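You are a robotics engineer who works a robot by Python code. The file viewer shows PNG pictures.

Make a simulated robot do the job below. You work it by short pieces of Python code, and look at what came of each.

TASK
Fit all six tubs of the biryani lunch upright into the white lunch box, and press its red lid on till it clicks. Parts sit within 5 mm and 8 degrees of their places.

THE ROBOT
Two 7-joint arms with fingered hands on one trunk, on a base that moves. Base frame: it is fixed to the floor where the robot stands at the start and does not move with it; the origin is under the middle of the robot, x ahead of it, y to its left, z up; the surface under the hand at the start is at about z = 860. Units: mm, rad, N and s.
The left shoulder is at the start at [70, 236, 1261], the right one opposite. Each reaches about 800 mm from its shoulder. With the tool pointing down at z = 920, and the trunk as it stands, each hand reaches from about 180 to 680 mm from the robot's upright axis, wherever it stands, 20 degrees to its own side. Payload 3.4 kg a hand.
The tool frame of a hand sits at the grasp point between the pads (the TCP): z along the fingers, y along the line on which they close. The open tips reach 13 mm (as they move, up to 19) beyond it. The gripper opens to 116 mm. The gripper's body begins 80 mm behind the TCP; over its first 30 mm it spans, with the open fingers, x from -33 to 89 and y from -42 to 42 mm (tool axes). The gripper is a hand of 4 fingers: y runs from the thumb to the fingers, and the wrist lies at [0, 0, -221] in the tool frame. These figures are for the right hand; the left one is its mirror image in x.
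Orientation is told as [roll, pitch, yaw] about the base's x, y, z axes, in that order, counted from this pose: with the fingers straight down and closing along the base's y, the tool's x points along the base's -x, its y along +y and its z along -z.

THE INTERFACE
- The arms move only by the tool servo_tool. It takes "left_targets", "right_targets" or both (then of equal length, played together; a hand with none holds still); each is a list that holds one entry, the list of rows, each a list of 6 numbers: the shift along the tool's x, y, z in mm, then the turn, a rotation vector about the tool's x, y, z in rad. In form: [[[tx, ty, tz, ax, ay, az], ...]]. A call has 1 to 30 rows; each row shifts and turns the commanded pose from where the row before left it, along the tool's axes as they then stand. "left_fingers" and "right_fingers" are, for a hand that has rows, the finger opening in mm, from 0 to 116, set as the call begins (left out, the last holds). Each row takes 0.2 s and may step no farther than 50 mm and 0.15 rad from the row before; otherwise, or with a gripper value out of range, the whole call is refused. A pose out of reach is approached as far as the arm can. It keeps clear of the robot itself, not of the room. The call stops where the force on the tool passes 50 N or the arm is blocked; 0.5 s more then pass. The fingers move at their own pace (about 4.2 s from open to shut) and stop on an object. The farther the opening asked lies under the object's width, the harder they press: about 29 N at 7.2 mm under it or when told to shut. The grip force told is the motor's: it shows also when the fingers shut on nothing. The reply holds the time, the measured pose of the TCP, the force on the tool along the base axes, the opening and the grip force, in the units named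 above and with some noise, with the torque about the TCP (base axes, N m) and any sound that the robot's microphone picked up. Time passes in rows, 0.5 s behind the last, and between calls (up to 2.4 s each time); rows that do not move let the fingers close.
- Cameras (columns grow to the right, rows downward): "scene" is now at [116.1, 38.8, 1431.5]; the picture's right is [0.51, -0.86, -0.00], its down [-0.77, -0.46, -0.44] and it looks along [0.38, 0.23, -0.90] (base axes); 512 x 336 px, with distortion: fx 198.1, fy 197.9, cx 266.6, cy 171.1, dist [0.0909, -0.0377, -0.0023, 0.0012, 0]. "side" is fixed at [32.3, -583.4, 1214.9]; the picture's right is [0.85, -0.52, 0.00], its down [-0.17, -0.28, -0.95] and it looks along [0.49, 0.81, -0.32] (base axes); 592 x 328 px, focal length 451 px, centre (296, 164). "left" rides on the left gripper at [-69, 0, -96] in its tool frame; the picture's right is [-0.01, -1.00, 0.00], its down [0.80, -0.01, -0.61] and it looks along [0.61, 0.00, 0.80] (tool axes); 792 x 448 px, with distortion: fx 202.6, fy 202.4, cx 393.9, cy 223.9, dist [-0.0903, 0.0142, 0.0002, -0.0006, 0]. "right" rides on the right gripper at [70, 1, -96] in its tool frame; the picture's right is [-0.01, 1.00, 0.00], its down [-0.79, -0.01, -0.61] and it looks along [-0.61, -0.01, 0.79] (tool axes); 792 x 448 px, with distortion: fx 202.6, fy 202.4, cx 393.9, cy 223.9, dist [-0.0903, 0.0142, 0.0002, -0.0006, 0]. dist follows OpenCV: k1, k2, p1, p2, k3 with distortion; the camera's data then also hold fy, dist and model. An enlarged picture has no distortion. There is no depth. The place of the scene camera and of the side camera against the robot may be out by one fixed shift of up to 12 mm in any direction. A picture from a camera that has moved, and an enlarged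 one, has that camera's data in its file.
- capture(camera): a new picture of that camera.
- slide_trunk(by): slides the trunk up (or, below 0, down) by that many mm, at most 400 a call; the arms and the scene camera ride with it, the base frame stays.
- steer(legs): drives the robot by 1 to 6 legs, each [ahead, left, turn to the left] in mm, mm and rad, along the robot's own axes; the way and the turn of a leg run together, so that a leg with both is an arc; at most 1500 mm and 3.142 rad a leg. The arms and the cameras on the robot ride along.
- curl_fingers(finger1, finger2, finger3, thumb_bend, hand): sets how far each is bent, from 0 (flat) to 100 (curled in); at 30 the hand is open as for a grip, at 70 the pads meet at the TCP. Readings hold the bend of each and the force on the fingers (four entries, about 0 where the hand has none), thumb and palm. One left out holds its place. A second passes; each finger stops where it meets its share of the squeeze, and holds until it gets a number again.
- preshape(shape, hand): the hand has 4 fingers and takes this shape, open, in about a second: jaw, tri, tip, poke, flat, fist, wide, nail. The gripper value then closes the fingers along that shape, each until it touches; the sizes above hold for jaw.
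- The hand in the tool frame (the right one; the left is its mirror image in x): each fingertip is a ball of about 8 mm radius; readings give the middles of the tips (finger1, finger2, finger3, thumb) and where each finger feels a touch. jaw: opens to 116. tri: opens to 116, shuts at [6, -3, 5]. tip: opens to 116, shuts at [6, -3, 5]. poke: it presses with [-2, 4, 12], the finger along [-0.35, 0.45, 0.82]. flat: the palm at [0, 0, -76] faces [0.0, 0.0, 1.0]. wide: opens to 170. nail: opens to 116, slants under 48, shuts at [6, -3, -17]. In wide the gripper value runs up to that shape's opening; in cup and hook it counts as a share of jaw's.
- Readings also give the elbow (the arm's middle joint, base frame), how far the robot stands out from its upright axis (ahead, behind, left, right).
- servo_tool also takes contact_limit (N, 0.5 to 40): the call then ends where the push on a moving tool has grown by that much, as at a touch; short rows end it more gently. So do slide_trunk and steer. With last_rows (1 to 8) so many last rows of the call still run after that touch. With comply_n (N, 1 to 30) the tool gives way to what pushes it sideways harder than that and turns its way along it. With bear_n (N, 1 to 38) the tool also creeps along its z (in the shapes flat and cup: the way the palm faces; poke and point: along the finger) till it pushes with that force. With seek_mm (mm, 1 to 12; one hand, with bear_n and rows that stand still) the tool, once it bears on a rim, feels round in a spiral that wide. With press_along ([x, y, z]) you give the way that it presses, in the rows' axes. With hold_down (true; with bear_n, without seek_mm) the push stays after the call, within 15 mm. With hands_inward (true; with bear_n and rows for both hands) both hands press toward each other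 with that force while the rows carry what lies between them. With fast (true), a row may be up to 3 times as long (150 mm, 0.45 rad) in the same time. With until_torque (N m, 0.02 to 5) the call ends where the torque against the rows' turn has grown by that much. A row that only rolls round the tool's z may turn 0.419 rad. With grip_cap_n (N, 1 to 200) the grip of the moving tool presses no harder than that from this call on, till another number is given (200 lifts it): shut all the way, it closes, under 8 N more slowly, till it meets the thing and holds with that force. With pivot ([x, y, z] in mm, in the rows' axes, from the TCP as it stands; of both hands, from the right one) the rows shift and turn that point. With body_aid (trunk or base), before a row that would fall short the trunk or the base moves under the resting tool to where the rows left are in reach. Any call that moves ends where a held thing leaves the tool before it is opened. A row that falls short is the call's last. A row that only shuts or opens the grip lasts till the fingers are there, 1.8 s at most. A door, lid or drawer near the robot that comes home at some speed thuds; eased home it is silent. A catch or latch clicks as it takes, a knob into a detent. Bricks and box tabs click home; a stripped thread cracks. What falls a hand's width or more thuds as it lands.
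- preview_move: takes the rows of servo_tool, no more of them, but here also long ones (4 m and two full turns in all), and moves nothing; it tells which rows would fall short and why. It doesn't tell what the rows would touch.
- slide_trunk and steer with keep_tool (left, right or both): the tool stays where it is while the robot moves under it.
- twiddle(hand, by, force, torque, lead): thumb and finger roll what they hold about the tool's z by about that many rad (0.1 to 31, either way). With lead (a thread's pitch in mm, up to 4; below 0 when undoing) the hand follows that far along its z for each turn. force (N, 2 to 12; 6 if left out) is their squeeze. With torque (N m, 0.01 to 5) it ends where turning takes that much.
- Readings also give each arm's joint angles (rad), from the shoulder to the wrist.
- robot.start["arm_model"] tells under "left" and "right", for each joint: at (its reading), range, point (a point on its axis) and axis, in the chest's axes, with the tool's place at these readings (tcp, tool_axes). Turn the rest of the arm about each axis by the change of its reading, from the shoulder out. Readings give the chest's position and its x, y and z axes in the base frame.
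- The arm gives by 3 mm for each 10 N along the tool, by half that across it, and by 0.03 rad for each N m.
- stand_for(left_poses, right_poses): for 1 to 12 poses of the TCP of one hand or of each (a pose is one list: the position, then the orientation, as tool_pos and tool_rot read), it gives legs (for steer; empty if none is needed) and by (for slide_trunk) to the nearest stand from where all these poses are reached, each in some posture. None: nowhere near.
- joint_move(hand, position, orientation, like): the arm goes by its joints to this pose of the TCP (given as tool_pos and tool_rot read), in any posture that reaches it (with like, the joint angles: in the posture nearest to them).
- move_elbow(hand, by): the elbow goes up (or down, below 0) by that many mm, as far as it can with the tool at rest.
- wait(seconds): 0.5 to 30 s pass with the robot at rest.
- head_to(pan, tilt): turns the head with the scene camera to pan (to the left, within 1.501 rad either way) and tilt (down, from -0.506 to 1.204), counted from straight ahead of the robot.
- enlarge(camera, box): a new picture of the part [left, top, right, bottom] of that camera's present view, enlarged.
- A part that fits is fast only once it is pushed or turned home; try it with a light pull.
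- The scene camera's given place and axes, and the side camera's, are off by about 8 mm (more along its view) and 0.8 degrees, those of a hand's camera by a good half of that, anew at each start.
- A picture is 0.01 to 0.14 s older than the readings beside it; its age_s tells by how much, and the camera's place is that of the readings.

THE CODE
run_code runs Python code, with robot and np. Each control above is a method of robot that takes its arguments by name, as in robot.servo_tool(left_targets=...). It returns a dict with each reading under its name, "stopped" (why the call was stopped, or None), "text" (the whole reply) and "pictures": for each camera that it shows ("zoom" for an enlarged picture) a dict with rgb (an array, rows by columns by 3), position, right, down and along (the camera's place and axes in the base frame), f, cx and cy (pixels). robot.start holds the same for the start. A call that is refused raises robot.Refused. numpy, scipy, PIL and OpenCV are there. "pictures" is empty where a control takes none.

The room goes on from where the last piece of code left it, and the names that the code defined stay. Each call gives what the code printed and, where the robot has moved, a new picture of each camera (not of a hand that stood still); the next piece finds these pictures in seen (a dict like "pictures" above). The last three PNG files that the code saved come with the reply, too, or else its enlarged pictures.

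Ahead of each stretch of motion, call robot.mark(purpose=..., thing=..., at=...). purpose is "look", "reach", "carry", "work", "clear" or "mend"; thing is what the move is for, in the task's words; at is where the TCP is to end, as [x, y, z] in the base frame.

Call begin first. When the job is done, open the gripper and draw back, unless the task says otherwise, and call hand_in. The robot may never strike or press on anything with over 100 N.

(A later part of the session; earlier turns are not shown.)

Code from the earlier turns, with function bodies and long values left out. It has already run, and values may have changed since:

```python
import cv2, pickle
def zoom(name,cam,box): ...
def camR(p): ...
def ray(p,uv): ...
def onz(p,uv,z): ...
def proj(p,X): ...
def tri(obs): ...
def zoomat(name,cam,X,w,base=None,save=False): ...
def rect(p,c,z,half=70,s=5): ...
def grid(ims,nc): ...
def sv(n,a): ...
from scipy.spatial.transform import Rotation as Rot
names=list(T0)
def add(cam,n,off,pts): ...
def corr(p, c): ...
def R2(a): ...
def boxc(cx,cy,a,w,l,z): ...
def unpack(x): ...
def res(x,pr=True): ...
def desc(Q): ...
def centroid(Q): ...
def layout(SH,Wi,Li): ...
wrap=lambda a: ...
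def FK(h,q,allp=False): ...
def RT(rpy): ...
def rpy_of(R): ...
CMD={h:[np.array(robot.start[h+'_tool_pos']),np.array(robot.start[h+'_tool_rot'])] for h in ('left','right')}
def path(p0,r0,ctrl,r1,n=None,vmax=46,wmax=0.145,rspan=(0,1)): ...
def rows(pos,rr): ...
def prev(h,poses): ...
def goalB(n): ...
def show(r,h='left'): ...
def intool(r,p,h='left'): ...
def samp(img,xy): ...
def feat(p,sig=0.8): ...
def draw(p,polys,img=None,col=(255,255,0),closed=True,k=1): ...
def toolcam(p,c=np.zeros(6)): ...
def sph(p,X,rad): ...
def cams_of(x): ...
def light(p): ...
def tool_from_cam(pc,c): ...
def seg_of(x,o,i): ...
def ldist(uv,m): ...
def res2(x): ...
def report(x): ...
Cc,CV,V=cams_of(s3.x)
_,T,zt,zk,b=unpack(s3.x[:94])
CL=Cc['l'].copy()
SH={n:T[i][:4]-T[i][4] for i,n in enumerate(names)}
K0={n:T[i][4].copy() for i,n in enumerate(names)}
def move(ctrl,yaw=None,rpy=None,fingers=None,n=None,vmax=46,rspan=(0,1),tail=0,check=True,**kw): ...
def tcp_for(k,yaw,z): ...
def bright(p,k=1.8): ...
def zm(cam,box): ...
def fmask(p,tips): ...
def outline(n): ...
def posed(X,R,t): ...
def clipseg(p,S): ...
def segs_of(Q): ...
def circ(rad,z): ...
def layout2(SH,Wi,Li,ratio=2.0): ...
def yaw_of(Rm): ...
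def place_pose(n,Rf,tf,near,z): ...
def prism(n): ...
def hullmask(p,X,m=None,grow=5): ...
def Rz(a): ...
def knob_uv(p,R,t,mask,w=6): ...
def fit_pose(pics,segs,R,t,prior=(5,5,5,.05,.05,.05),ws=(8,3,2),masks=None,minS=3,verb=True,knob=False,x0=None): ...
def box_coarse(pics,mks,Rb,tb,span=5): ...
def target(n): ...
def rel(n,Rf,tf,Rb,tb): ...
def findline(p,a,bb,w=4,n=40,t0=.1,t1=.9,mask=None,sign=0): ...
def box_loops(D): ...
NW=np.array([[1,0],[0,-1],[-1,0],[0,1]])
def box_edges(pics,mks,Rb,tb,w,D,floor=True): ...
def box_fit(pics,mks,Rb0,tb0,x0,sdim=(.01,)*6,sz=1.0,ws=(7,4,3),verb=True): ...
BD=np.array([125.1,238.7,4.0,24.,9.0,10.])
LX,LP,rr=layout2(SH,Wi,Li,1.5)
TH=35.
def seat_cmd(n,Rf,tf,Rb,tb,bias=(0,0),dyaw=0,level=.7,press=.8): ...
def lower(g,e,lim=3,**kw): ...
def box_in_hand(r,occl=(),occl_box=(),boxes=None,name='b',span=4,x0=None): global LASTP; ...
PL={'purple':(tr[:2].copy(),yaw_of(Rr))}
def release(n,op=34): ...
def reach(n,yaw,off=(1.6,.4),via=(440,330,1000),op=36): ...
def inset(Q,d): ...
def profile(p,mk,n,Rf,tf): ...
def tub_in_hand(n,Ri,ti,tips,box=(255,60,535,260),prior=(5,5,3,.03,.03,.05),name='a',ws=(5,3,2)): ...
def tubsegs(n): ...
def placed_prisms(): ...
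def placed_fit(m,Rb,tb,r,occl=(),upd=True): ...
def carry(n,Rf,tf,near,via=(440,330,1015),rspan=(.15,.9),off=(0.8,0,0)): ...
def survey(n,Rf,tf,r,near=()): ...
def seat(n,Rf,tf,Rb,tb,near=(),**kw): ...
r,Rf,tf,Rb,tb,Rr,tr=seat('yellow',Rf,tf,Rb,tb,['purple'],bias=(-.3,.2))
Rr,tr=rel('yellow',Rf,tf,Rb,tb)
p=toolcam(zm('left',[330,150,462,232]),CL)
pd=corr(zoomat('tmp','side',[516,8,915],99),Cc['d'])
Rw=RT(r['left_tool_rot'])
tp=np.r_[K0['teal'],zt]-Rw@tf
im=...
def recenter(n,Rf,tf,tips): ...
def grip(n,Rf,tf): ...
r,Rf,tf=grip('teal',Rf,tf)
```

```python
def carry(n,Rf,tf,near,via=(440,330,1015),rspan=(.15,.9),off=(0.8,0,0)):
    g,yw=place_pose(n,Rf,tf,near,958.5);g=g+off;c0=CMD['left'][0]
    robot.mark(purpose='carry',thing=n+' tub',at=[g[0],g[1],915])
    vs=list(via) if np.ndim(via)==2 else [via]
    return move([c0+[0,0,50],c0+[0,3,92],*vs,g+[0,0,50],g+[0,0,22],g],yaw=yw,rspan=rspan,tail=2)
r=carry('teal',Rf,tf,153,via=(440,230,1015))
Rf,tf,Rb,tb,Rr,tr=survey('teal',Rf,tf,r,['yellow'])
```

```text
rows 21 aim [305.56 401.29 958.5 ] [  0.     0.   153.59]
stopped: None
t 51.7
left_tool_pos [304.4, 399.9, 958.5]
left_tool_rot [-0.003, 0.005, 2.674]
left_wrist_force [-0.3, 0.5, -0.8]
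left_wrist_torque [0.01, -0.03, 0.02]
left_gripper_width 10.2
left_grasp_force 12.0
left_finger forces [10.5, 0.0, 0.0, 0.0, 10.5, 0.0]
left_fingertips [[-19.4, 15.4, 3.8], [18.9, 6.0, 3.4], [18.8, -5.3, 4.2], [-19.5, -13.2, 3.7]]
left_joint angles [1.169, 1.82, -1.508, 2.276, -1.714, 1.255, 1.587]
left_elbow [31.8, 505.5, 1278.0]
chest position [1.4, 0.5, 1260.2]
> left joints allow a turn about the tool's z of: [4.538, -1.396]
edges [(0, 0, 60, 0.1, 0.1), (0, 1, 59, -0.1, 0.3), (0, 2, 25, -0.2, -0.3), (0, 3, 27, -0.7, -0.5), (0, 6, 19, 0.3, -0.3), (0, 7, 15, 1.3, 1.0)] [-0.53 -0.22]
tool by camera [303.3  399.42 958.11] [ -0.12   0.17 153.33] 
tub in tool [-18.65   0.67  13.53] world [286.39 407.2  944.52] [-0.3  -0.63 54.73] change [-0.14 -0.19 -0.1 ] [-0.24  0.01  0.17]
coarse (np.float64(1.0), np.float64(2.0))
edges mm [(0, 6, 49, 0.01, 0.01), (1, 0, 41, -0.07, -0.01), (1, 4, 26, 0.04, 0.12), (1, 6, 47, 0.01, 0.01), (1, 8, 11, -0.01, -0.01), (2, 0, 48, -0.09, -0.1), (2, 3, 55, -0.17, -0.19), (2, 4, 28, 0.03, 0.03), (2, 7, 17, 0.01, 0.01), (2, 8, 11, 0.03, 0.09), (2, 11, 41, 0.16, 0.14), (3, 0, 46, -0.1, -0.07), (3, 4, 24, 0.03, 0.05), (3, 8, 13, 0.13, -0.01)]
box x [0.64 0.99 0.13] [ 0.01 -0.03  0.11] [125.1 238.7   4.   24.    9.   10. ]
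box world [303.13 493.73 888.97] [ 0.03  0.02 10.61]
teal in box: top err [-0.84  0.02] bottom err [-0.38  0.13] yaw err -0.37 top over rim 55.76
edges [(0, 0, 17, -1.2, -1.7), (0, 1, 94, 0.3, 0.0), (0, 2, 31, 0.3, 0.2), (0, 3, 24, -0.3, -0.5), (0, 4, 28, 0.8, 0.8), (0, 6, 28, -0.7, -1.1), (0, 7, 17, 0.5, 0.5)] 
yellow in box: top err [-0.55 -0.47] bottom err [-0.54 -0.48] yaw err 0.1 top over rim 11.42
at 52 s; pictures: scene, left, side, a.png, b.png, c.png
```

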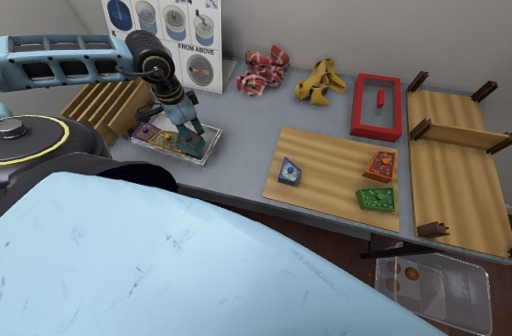

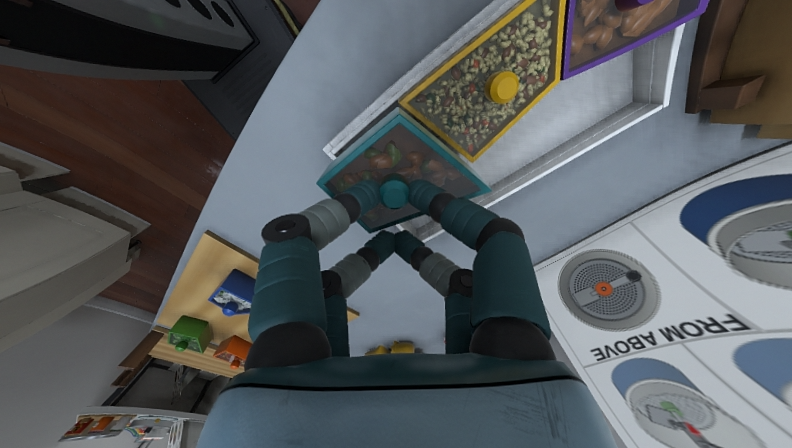

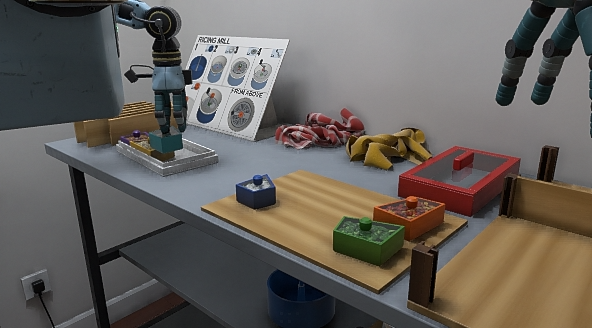

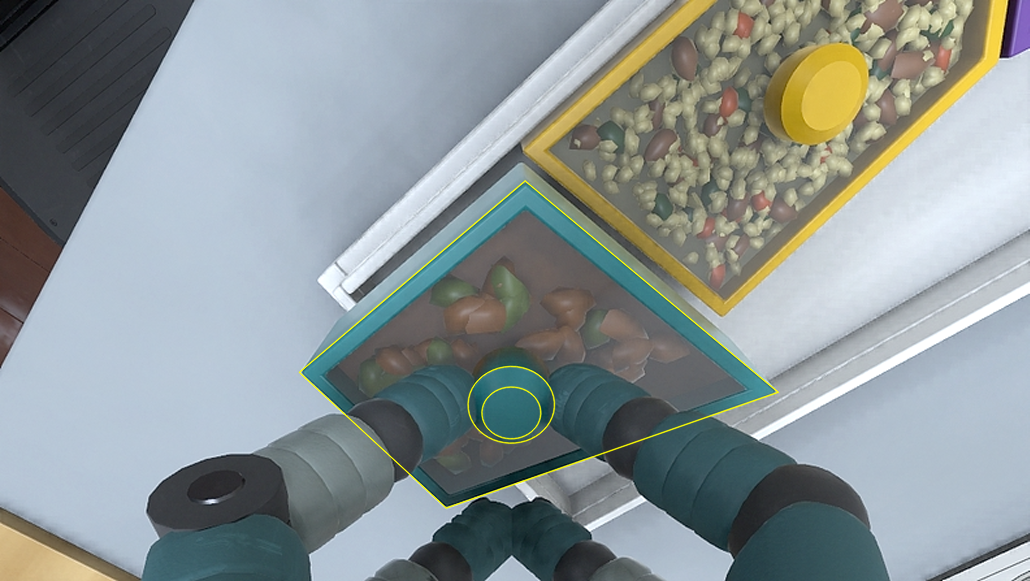

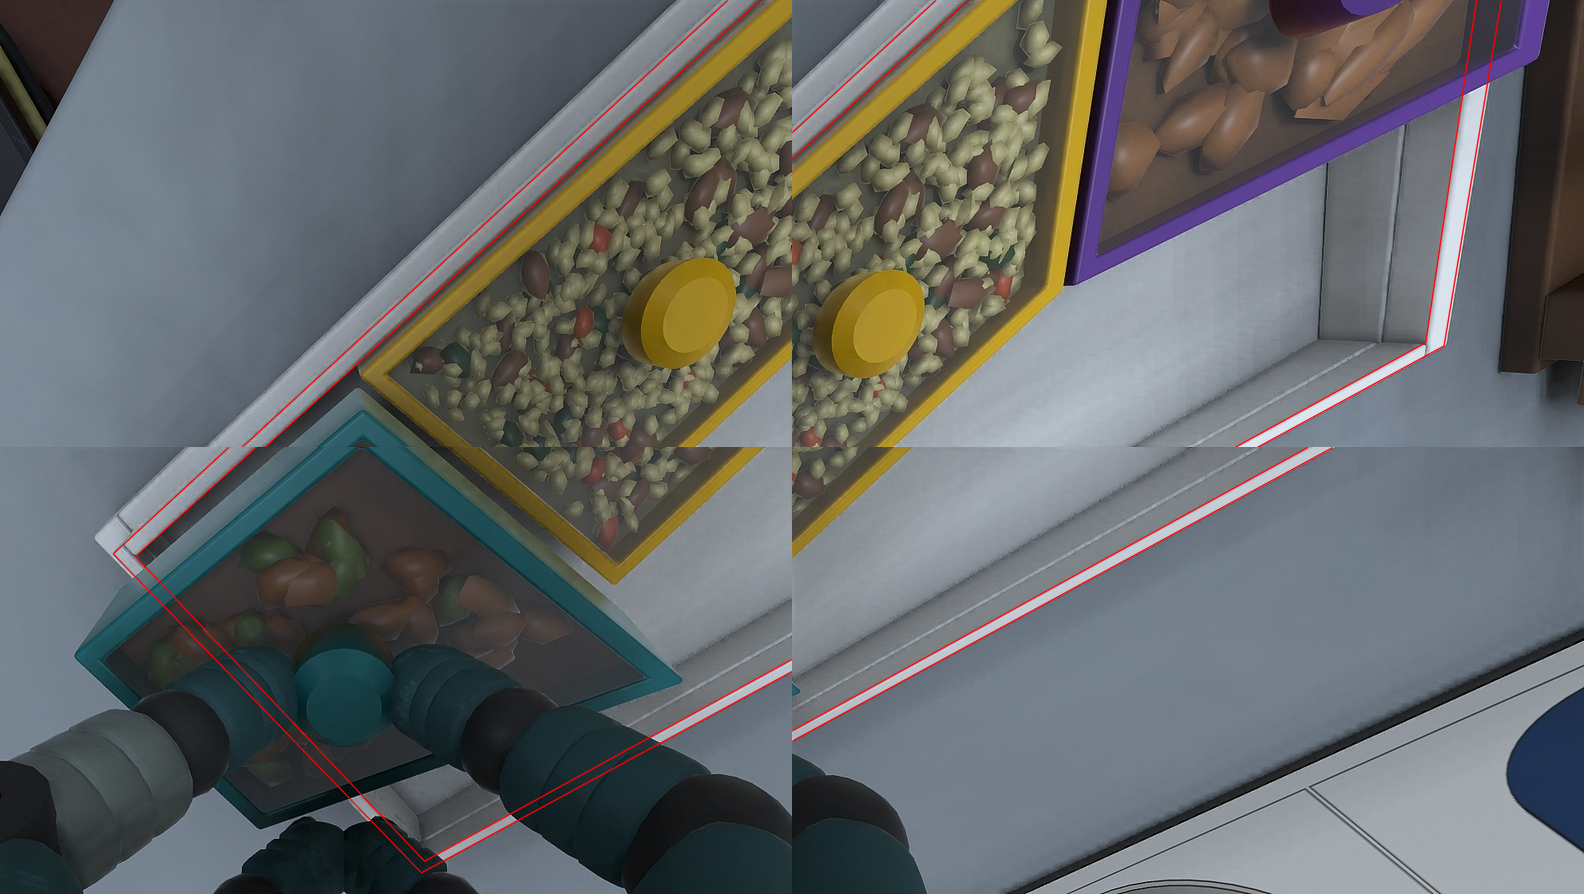

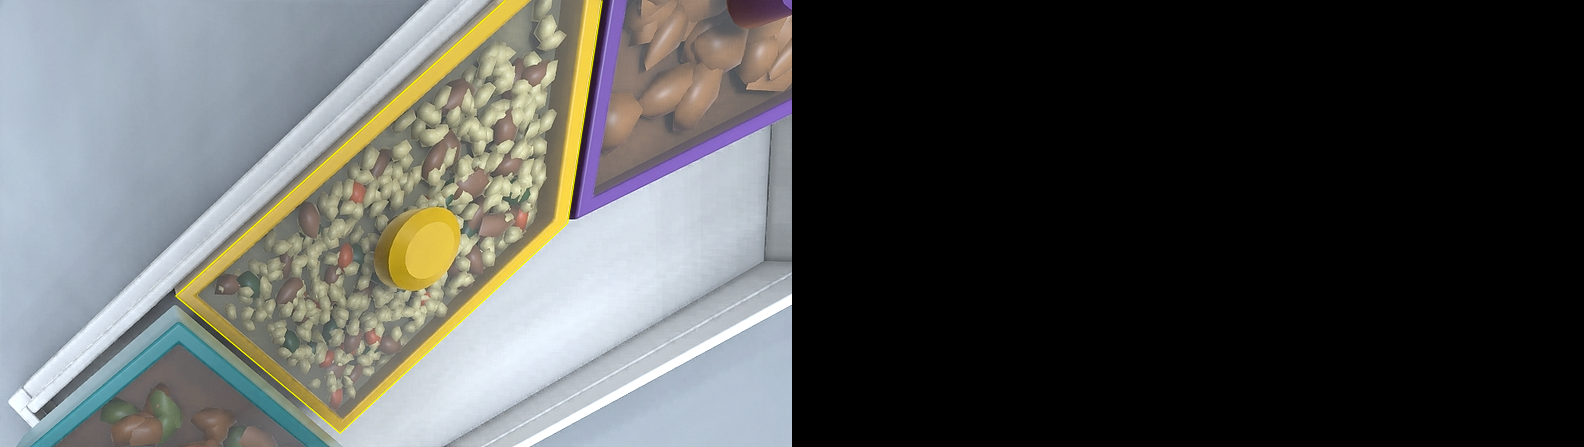

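```python
b[:3]=(303.,494.3,np.radians(10.66))
r,Rf,tf,Rb,tb,Rr,tr=seat('teal',Rf,tf,Rb,tb,['yellow'],bias=(-.3,-.1))
```

```text
[  0.62   0.11 -45.67] [  0.41  -0.33 153.96]
rows 9 aim [306.19 401.4  912.83] [  0.41  -0.33 153.96]
stopped: stopped in row 6 (left hand): the force on the tool changed by as much as was asked; the commanded pose now lies on the row's line, as far along as the tool got
t 53.7
left_tool_pos [305.1, 401.5, 933.9]
left_tool_rot [0.006, -0.002, 2.684]
left_wrist_force [-0.2, -0.6, -1.5]
left_wrist_torque [-0.01, -0.05, 0.02]
left_gripper_width 9.4
left_grasp_force 12.2
left_finger forces [9.6, 0.0, 0.0, 0.0, 10.1, 0.0]
left_fingertips [[-19.0, 13.2, 2.9], [18.9, 6.0, 3.4], [18.8, -5.3, 4.2], [-18.8, -14.4, 4.1]]
left_joint angles [1.122, 1.78, -1.543, 2.236, -1.756, 1.192, 1.606]
left_elbow [46.6, 510.7, 1275.2]
chest position [1.4, 0.5, 1260.2]
> left joints allow a turn about the tool's z of: [4.538, -1.396]
> stopped in row 6 (left hand): the force on the tool changed by as much as was asked; the commanded pose now lies on the row's line, as far along as the tool got
edges [(0, 1, 11, 1.6, 0.1), (0, 2, 24, -0.5, 0.3), (0, 3, 28, -2.3, 0.2), (0, 4, 24, 1.1, -1.4), (0, 6, 18, 0.3, 0.0)] [ 4.1  -3.68]
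tool by camera [304.57 400.35 935.04] [  0.27  -0.05 153.85] 
tub in tool [-20.54  -1.78  12.78] world [286.88 410.96 922.28] [ 1.55 -0.13 55.85] change [-1.9  -2.45 -0.75] [ 0.17 -1.68 -0.63]
coarse (np.float64(-0.5), np.float64(-1.5))
edges mm [(1, 0, 41, -0.05, 0.0), (1, 4, 26, 0.06, 0.07), (1, 8, 11, 0.04, -0.08), (2, 0, 49, -0.11, -0.13), (2, 3, 57, -0.17, -0.17), (2, 4, 26, 0.03, -0.0), (2, 7, 15, 0.06, 0.07), (2, 8, 14, 0.07, 0.14), (2, 11, 50, 0.06, 0.09), (3, 0, 47, -0.12, -0.12), (3, 4, 23, -0.0, 0.06), (3, 8, 15, 0.12, -0.01)]
box x [-0.4   1.2  -2.21] [ 0.01 -0.01 -0.05] [125.1 238.7   4.   24.    9.   10. ]
box world [302.12 493.41 891.31] [ 0.02  0.   10.71]
teal in box: top err [1.03 4.16] bottom err [0.39 4.87] yaw err 0.7 top over rim 30.43
edges [(0, 0, 16, -0.1, 0.1), (0, 1, 94, -0.0, 0.0), (0, 2, 33, 0.9, 0.8), (0, 6, 25, -0.6, -1.0)] 
yellow in box: top err [0.39 0.15] bottom err [0.38 0.14] yaw err 0.15 top over rim 11.39
at 54 s; pictures: scene, left, side, a.png, b.png, c.png
```

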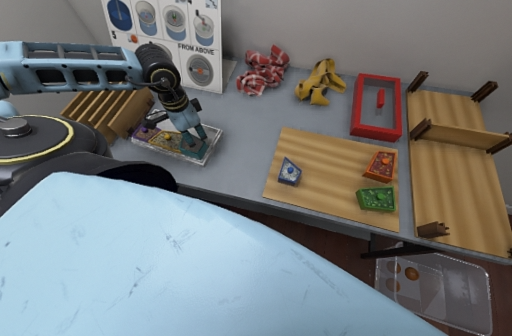

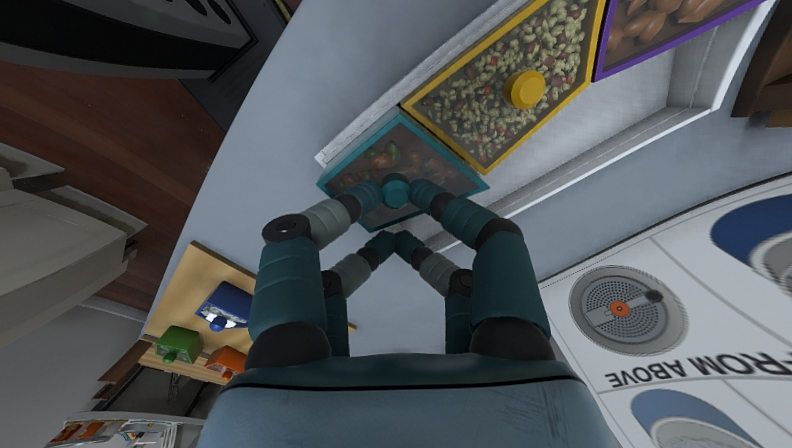

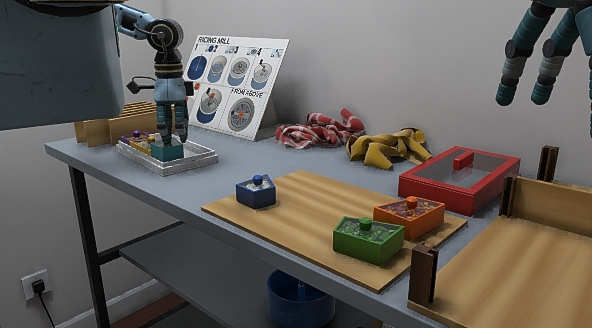

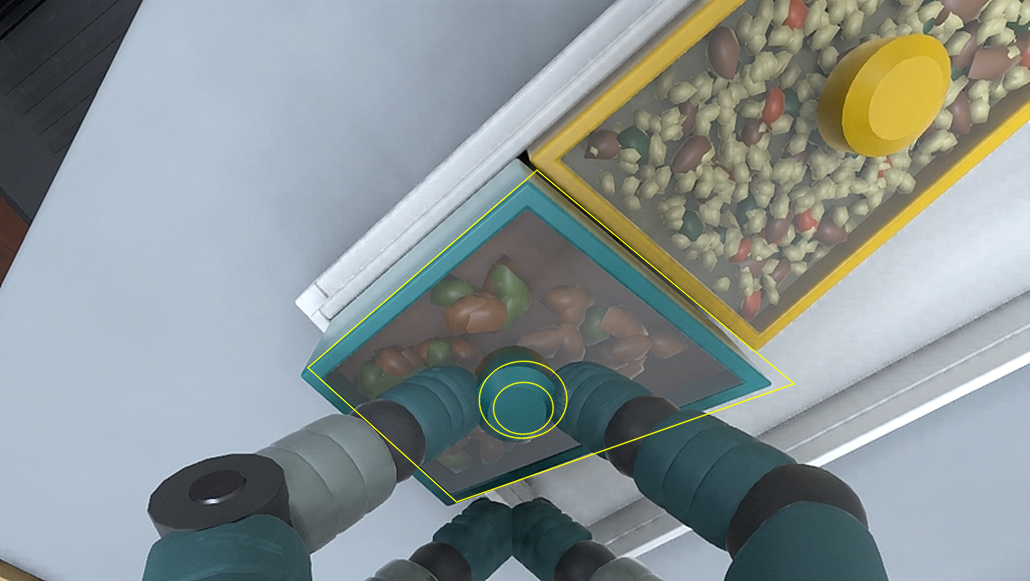

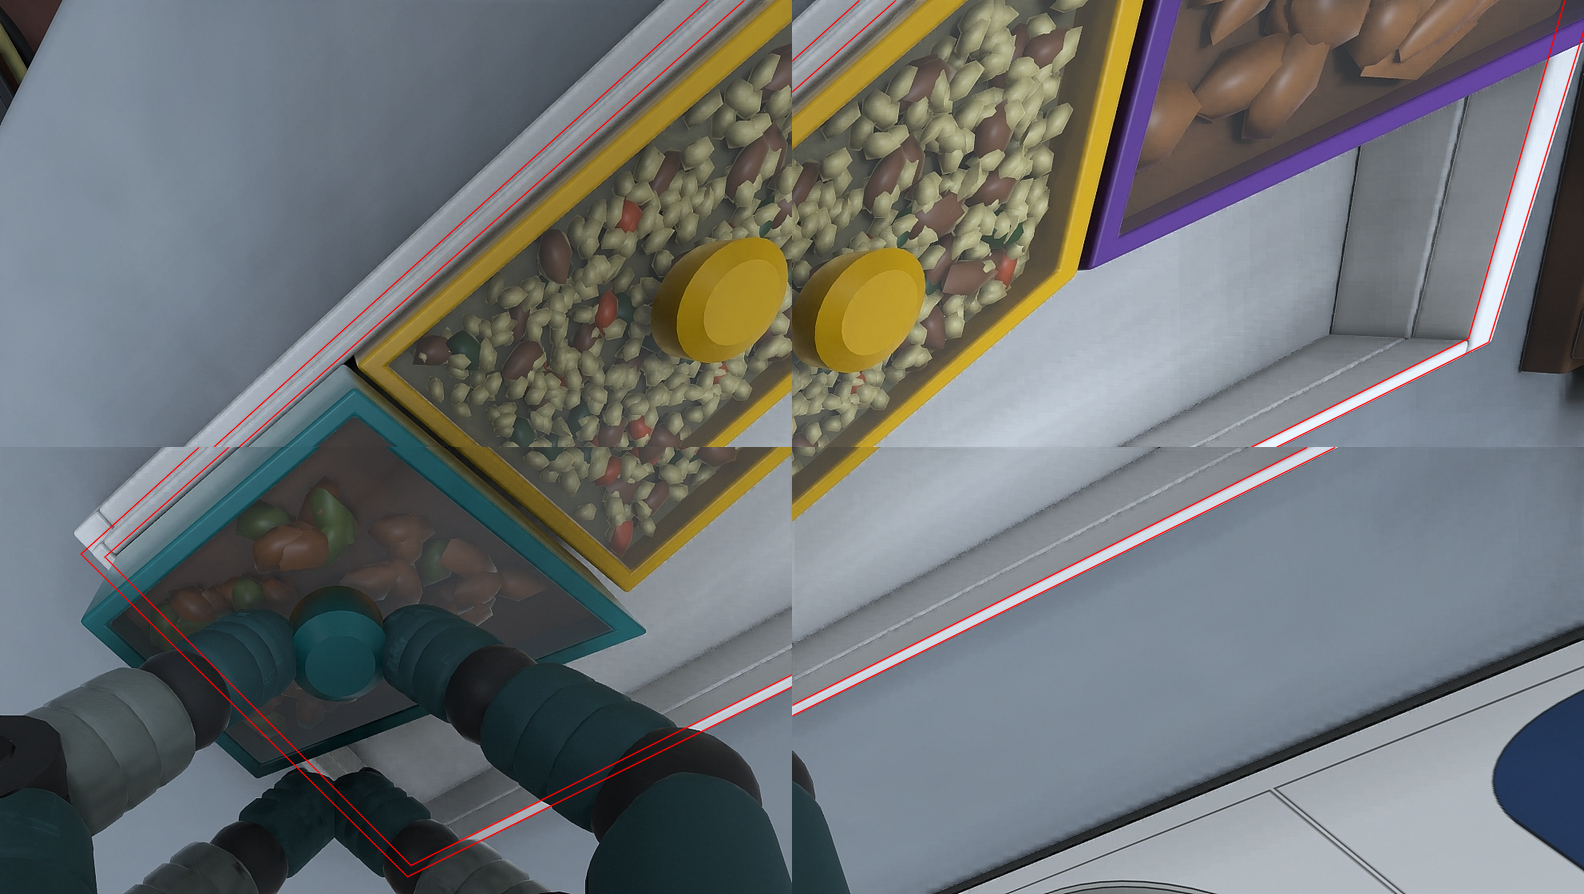

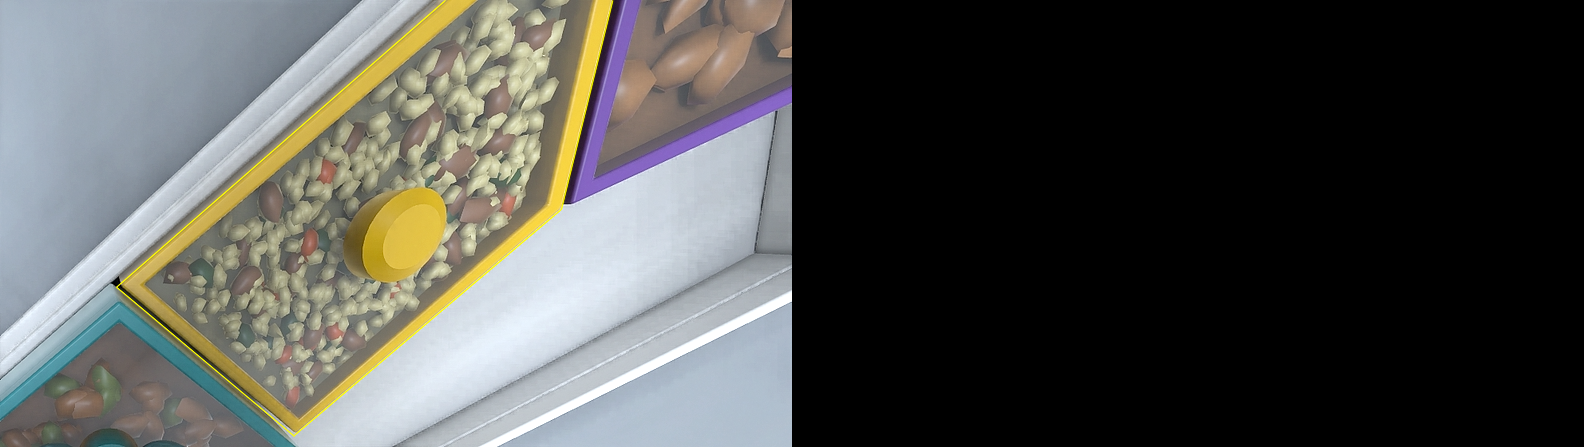

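```python
def tub_refit(n,Ri,ti,tips,prior=(2,2,1.5,.03,.03,.05),ws=(5,4,3,2),name='a'):
    pz=zm('left',(270,70,520,255));p=toolcam(pz,CL);mk=fmask(p,tips)
    Rf,tf=fit_pose([p],tubsegs(n),Ri,ti,prior=prior,masks=[mk],ws=ws,knob=True,minS=6)
    print('tub in tool',tf,'change',tf-ti,np.degrees(Rot.from_matrix(Rf@Ri.T).as_rotvec()))
    if name: sv(name,draw(bright(p,1.3),[posed(X,Rf,tf) for X in (outline(n),circ(6,15),circ(9,12))],k=1.3))
    return Rf,tf
Rprev=RT(np.radians([-0.12,0.17,153.33])).T@Rot.from_euler('xyz',[-0.3,-0.63,54.73],degrees=True).as_matrix()
Rf,tf=tub_refit('teal',Rprev,np.array([-18.65,.67,13.53]),r['left_fingertips'])
Rb,tb=box_in_hand(r,[posed(prism('teal'),Rf,tf)],placed_prisms(),x0=(0.3,0.3));Rr,tr=rel('teal',Rf,tf,Rb,tb)
placed_fit('yellow',Rb,tb,r,[posed(prism('teal'),Rf,tf)],upd=False)
print(np.degrees(Rot.from_matrix(Rr@Rz(yaw_of(Rr)).T).as_rotvec()));print(posed(outline('teal')-[0,0,TH-2],Rr,tr),BD[:2]/2)
sv('c',grid([cv2.resize(bright(zoomat('tmp','side',[288,405,895],99),1.4)['rgb'],None,fx=1.35,fy=1.35),cv2.resize(bright(zoomat('tmp','scene',[288,405,895],85),1.4)['rgb'],None,fx=1.35,fy=1.35),zm('left',[300,95,432,175])['rgb'],zm('left',[380,100,512,195])['rgb']],2))
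```

```text
edges [(0, 0, 55, 0.6, 0.5), (0, 1, 53, 0.1, 0.3), (0, 2, 26, -0.4, -0.4), (0, 3, 21, -0.6, -0.4), (0, 4, 27, -0.4, -0.5), (0, 6, 18, 0.1, -0.1), (0, 7, 17, 1.6, 0.9)] [-0.56 -0.25]
tub in tool [-18.86   0.26  13.7 ] change [-0.21 -0.41  0.17] [-2.54 -0.88 -0.05]
coarse (0.3, 0.3)
edges mm [(1, 0, 41, -0.04, 0.01), (1, 4, 26, 0.07, 0.08), (1, 8, 11, 0.04, -0.09), (2, 0, 48, -0.09, -0.11), (2, 3, 55, -0.13, -0.11), (2, 4, 25, 0.01, 0.01), (2, 8, 13, 0.03, 0.14), (2, 11, 48, 0.11, 0.11), (3, 0, 47, -0.1, -0.11), (3, 4, 22, 0.01, 0.01), (3, 8, 14, 0.13, -0.02)]
box x [-0.47  1.2  -2.27] [ 0.01 -0.01 -0.04] [125.1 238.7   4.   24.    9.   10. ]
box world [302.06 493.44 891.37] [ 0.02  0.   10.7 ]
teal in box: top err [1.22 1.47] bottom err [-0.02  0.56] yaw err 0.15 top over rim 29.44
edges [(0, 1, 93, -0.2, 0.2), (0, 2, 32, 0.8, 0.6), (0, 6, 25, -0.7, -0.9)] 
yellow in box: top err [0.38 0.09] bottom err [0.37 0.08] yaw err 0.21 top over rim 11.39
[-1.49  2.02  0.  ]
[[   8.44  -33.91   -6.14]
 [ -11.71 -117.45   -3.26]
 [ -61.19 -117.67   -1.51]
 [ -61.16  -55.16   -3.13]] [ 62.55 119.35]
at 54 s; pictures: a.png, b.png, c.png
```

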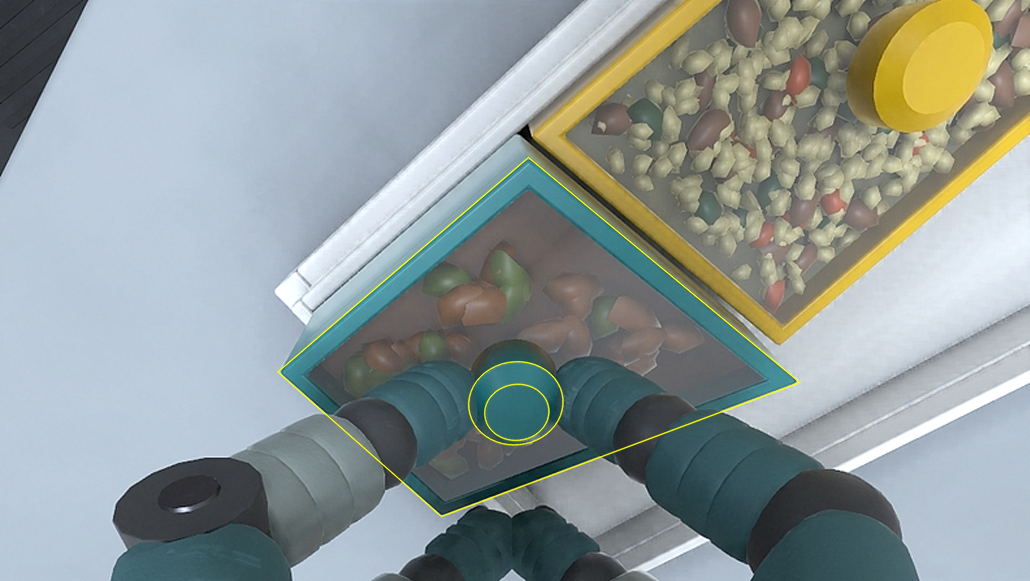

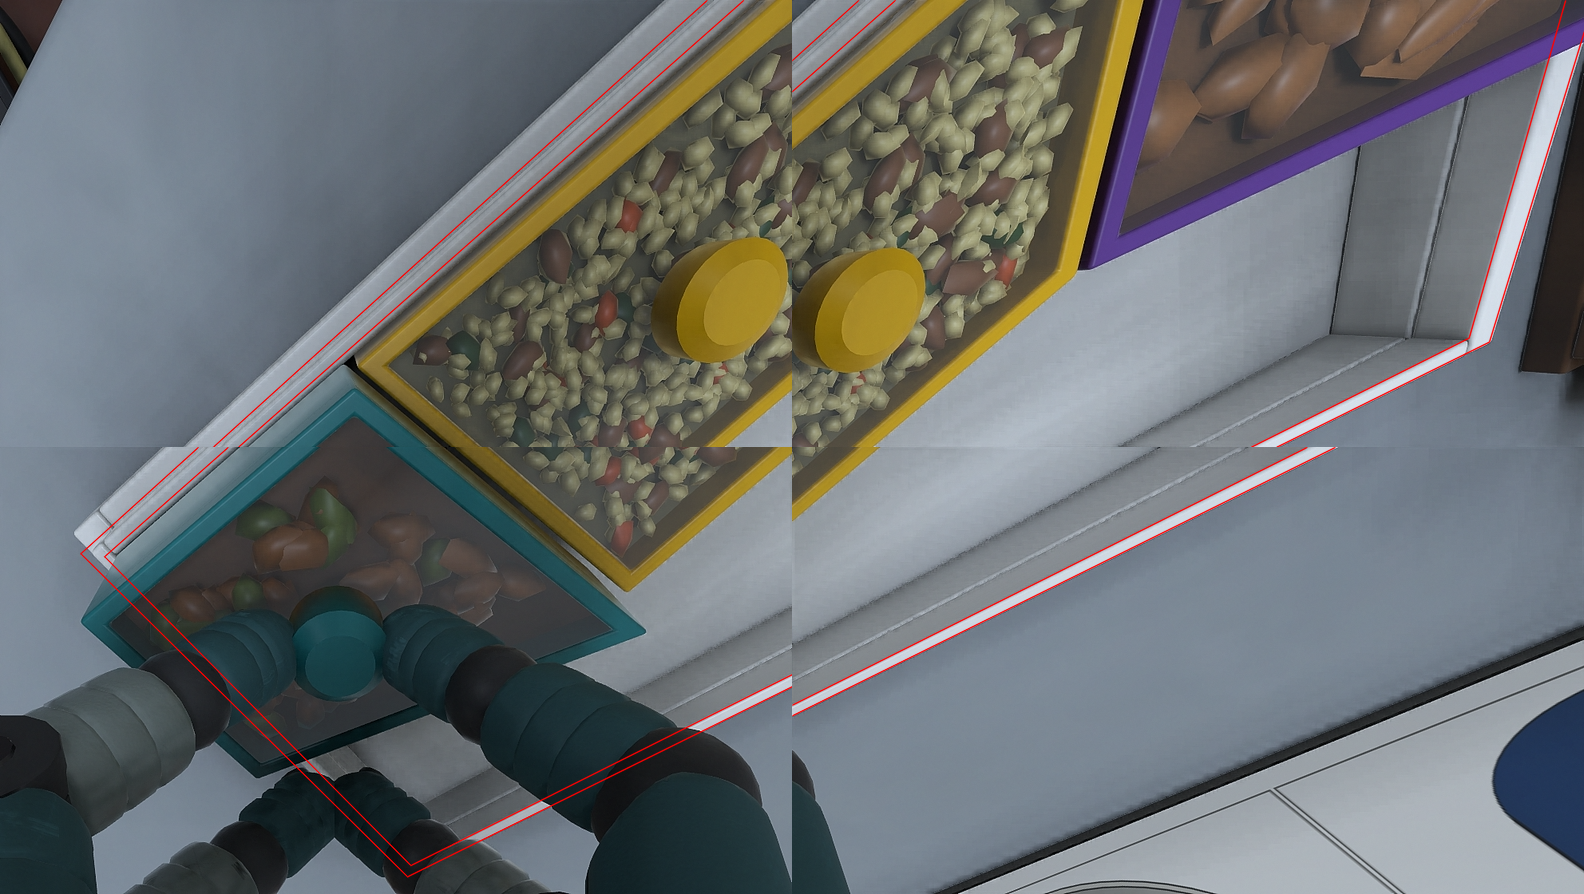

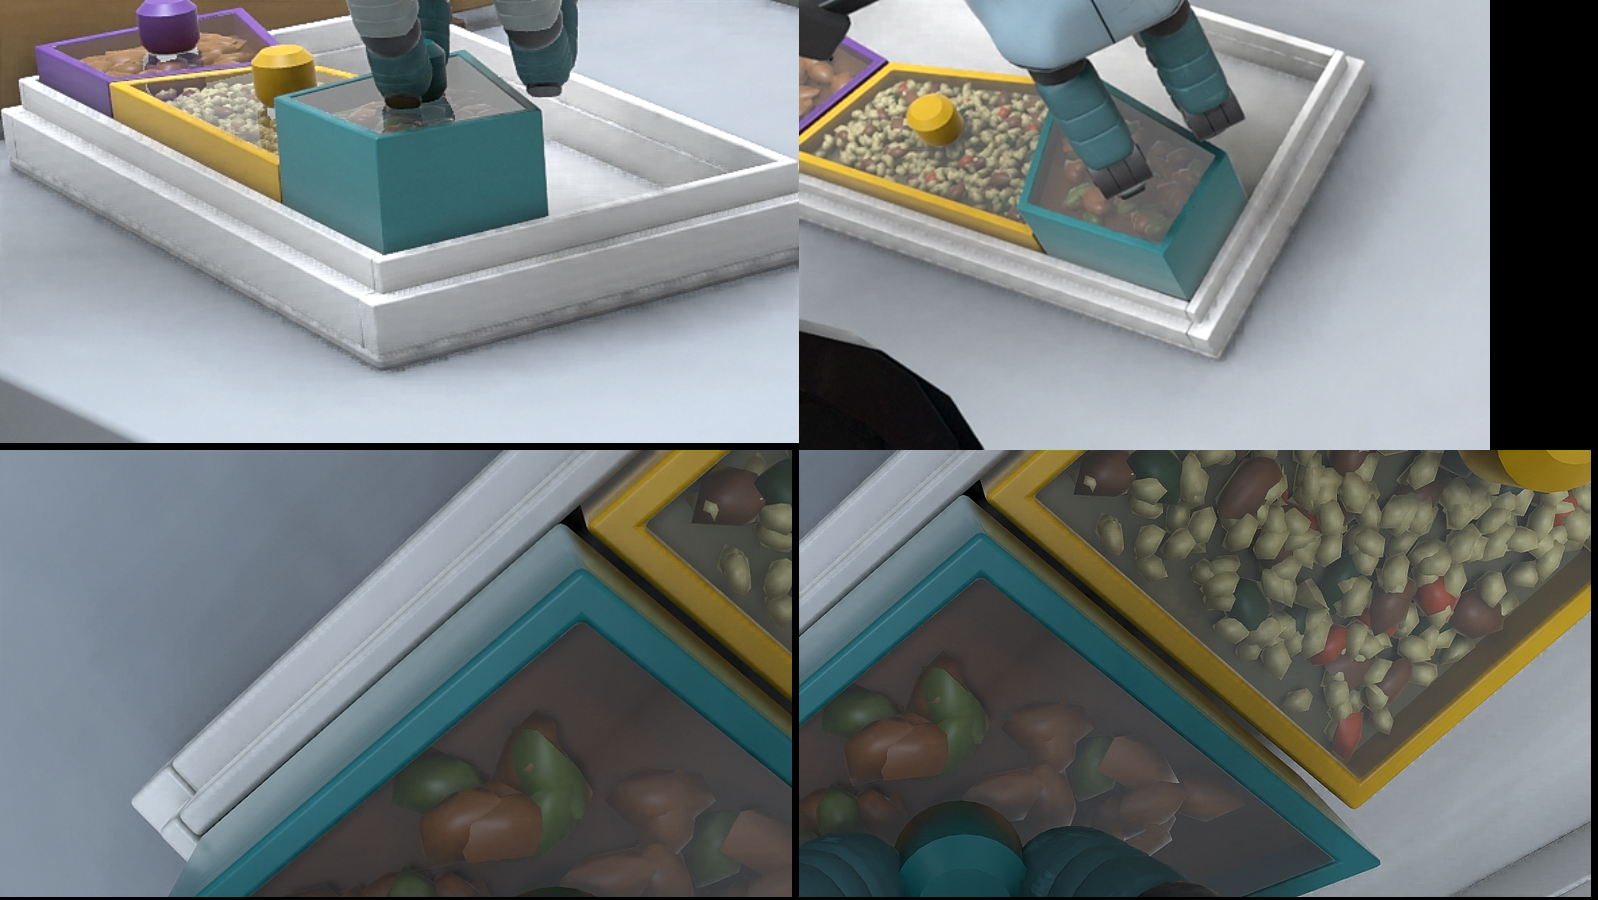

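```python
pics,mks,Rb0,tb0=LASTP
ex=[toolcam(zm('left',q),CL) for q in ([300,80,450,180],[380,0,530,110])]
pics2=pics+ex;mks2=mks+[np.zeros((447,792),bool)]*2
print('camera in box',Rb0.T@(pics[0]['position']-tb0))
for p in ex:
    for j in (1,3):
        L=box_loops(BD)[j];ds=np.arange(-3,4,.1);vals=[]
        S_=clipseg(p,posed(L[[2,3]],Rb,tb));X=S_[0]+np.linspace(.05,.95,60)[:,None]*(S_[1]-S_[0])
        v=np.array([samp(feat(p),proj(p,X+d*Rb[:,0])).mean((0,1)) for d in ds]);g_=v[2:]-v[:-2]
        print(j,[(round(float(ds[i+1]),1),round(float(g_[i]))) for i in range(1,len(g_)-1) if abs(g_[i])>max(abs(g_[i-1]),abs(g_[i+1]),4)])
sv('a',grid([(p['rgb']*np.where(m,.5,1)[...,None]).astype(np.uint8) for p,m in zip(pics,mks)],2))
```

```text
camera in box [-74.54 -49.44 142.54]
1 [(-2.7, -5), (-2.3, 6), (-1.5, -4), (0.7, -15), (1.0, -15), (1.5, 20)]
3 [(1.0, 16), (1.5, 12)]
1 [(-2.6, -4), (-2.3, 5), (0.8, -14), (2.2, 9)]
3 [(1.1, 21), (1.5, 9)]
at 54 s; pictures: a.png
```

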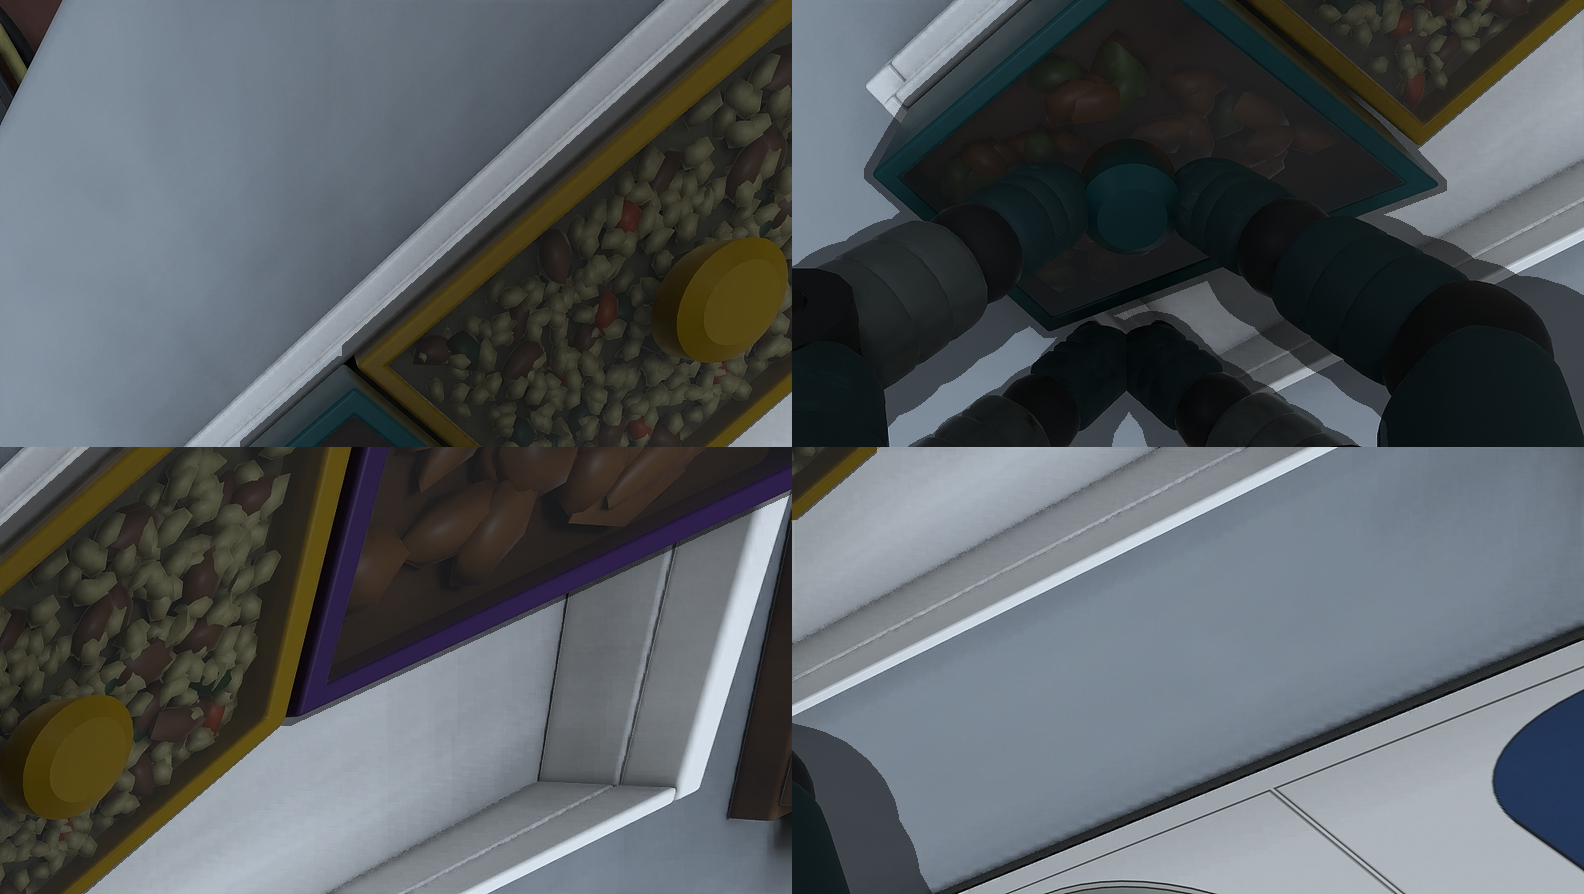

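```python
def box_edges(pics,mks,Rb,tb,w,D,floor=True):
    M=[];sg=sum([segs_of(L) for L in box_loops(D)],[])
    for k,p in enumerate(pics):
        c=Rb.T@(p['position']-tb)
        for j,s in enumerate(sg):
            sl=(D[(j%4)%2]/2-NW[j%4]@c[:2])/c[2];kind=j//4
            if (kind==0 and sl<.55) or (kind==1 and -.03<sl<.08) or (kind==2 and (sl<.15 or not floor)) or (kind==3 and not(-.1<sl<.42)): continue
            S_=clipseg(p,posed(s,Rb,tb))
            if S_ is None: continue
            uv=proj(p,S_);f=findline(p,uv[0],uv[1],w=w,n=160,t0=.02,t1=.98,mask=mks[k][int(kind==2)],sign=(1,-1,0,1)[kind])
            if f and f[1]>3.5: M.append((k,j,f[0],f[1]))
    return M
def box_in_hand(r,occl=(),occl_box=(),boxes=None,name='b',span=3,x0=None,extra=()):
    pf=robot.capture(camera='left')['pictures']['left'];tp,Rw=tool_from_cam(corr(pf,CL),CL)
    Rw=Rot.from_matrix([Rw,RT(r['left_tool_rot'])]).mean().as_matrix();tp=(tp+r['left_tool_pos'])/2
    Rb0,tb0=Rw.T@Rz(b[2]),Rw.T@(np.r_[b[:2],b[5]]-tp)
    if boxes is None:
        X=np.concatenate([s[0]+np.linspace(0,1,40)[:,None]*(s[1]-s[0]) for s in segs_of(box_loops(BD)[3])]);pc=toolcam(pf,CL);X=posed(X,Rb0,tb0)
        uv=proj(pc,X[(X-pc['position'])@pc['along']>20]);uv=uv[(uv[:,0]>60)&(uv[:,0]<732)&(uv[:,1]>0)&(uv[:,1]<340)]
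        l,t=uv.min(0)-8;rt,bt=uv.max(0)+8;t=max(t,0);boxes=[]
        for x_ in ((l,(l+rt)/2),((l+rt)/2,rt)):
            for y_ in ((t,(t+bt)/2),((t+bt)/2,bt)): boxes.append([x_[0],y_[0],x_[1],y_[1]])
    pics=[toolcam(zm('left',q),CL) for q in list(boxes)+list(extra)];mks=[]
    OB=[(X-tb0)@Rb0 for X in occl]+list(occl_box)
    for p in pics:
        m0=m1=fmask(p,r['left_fingertips'])
        for X in OB:
            m1=hullmask(p,posed(X,Rb0,tb0),m1);Y=X.copy();Y[:,2]=np.maximum(Y[:,2],5);m0=hullmask(p,posed(Y,Rb0,tb0),m0,grow=1)
        mks.append((m0,m1))
    d=box_coarse(pics,[m[0] for m in mks],Rb0,tb0,span) if x0 is None else x0;print('coarse',d)
    Rb,tb,D=box_fit(pics,mks,Rb0,tb0,[*d,0,0,0,0],ws=(9,6,4,3))
    print('box world',tp+Rw@tb,np.degrees(Rot.from_matrix(Rw@Rb).as_euler('xyz')))
    if name: sv(name,grid([draw(p,[posed(X,Rb,tb) for X in box_loops(BD)[:2]],col=(255,0,0)) for p in [pics[i] for i in ([0,2,1,3]+list(range(4,len(pics))) if len(pics)>=4 else range(len(pics)))]],2))
    global LASTP;LASTP=(pics,mks,Rb0,tb0)
    return Rb,tb
Rb,tb=box_in_hand(r,[posed(prism('teal'),Rf,tf)],placed_prisms(),x0=(0.3,0.3),extra=[[260,120,392,195],[340,200,472,275]]);Rr,tr=rel('teal',Rf,tf,Rb,tb)
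placed_fit('yellow',Rb,tb,r,[posed(prism('teal'),Rf,tf)],upd=False)
print(np.degrees(Rot.from_matrix(Rr@Rz(yaw_of(Rr)).T).as_rotvec()));print(posed(outline('teal')-[0,0,TH-2],Rr,tr),BD[:2]/2)
```

```text
coarse (0.3, 0.3)
edges mm [(0, 6, 20, -0.34, -0.05), (0, 14, 29, -0.13, 0.12), (1, 0, 42, -0.05, 0.0), (1, 4, 26, 0.06, 0.13), (1, 6, 27, 0.0, -0.06), (1, 8, 11, 0.06, 0.07), (1, 14, 19, 0.33, -0.22), (2, 0, 48, -0.14, -0.17), (2, 4, 25, 0.0, 0.0), (2, 7, 15, -0.05, -0.04), (2, 8, 13, 0.09, 0.15), (2, 11, 48, 0.04, 0.05), (3, 0, 48, -0.16, -0.12), (3, 4, 23, -0.04, 0.07), (3, 8, 15, 0.19, 0.07), (4, 6, 21, 0.27, 0.23), (4, 14, 18, -0.03, -0.0), (5, 0, 32, -0.1, -0.11), (5, 4, 18, 0.07, 0.15), (5, 8, 7, -0.11, -0.15)]
box x [-0.16 -0.11 -1.22] [ 0.02 -0.03 -0.08] [125.1 238.7   4.   24.    9.   10. ]
box world [302.91 494.48 890.32] [ 0.03  0.01 10.74]
teal in box: top err [0.12 0.64] bottom err [-1.11 -0.28] yaw err 0.1 top over rim 30.51
edges [(0, 0, 16, -0.9, -1.2), (0, 1, 93, 0.5, 0.5), (0, 2, 33, 0.5, 0.4), (0, 4, 28, 1.4, 1.3), (0, 6, 24, -0.8, -1.3), (0, 7, 17, 0.5, 0.7)] 
yellow in box: top err [-0.23  0.28] bottom err [-0.23  0.23] yaw err 0.04 top over rim 11.27
[-1.5   2.02 -0.  ]
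[[   7.39  -34.78   -5.08]
 [ -12.83 -118.3    -2.19]
 [ -62.31 -118.49   -0.44]
 [ -62.23  -55.98   -2.08]] [ 62.55 119.35]
at 54 s; pictures: b.png
```

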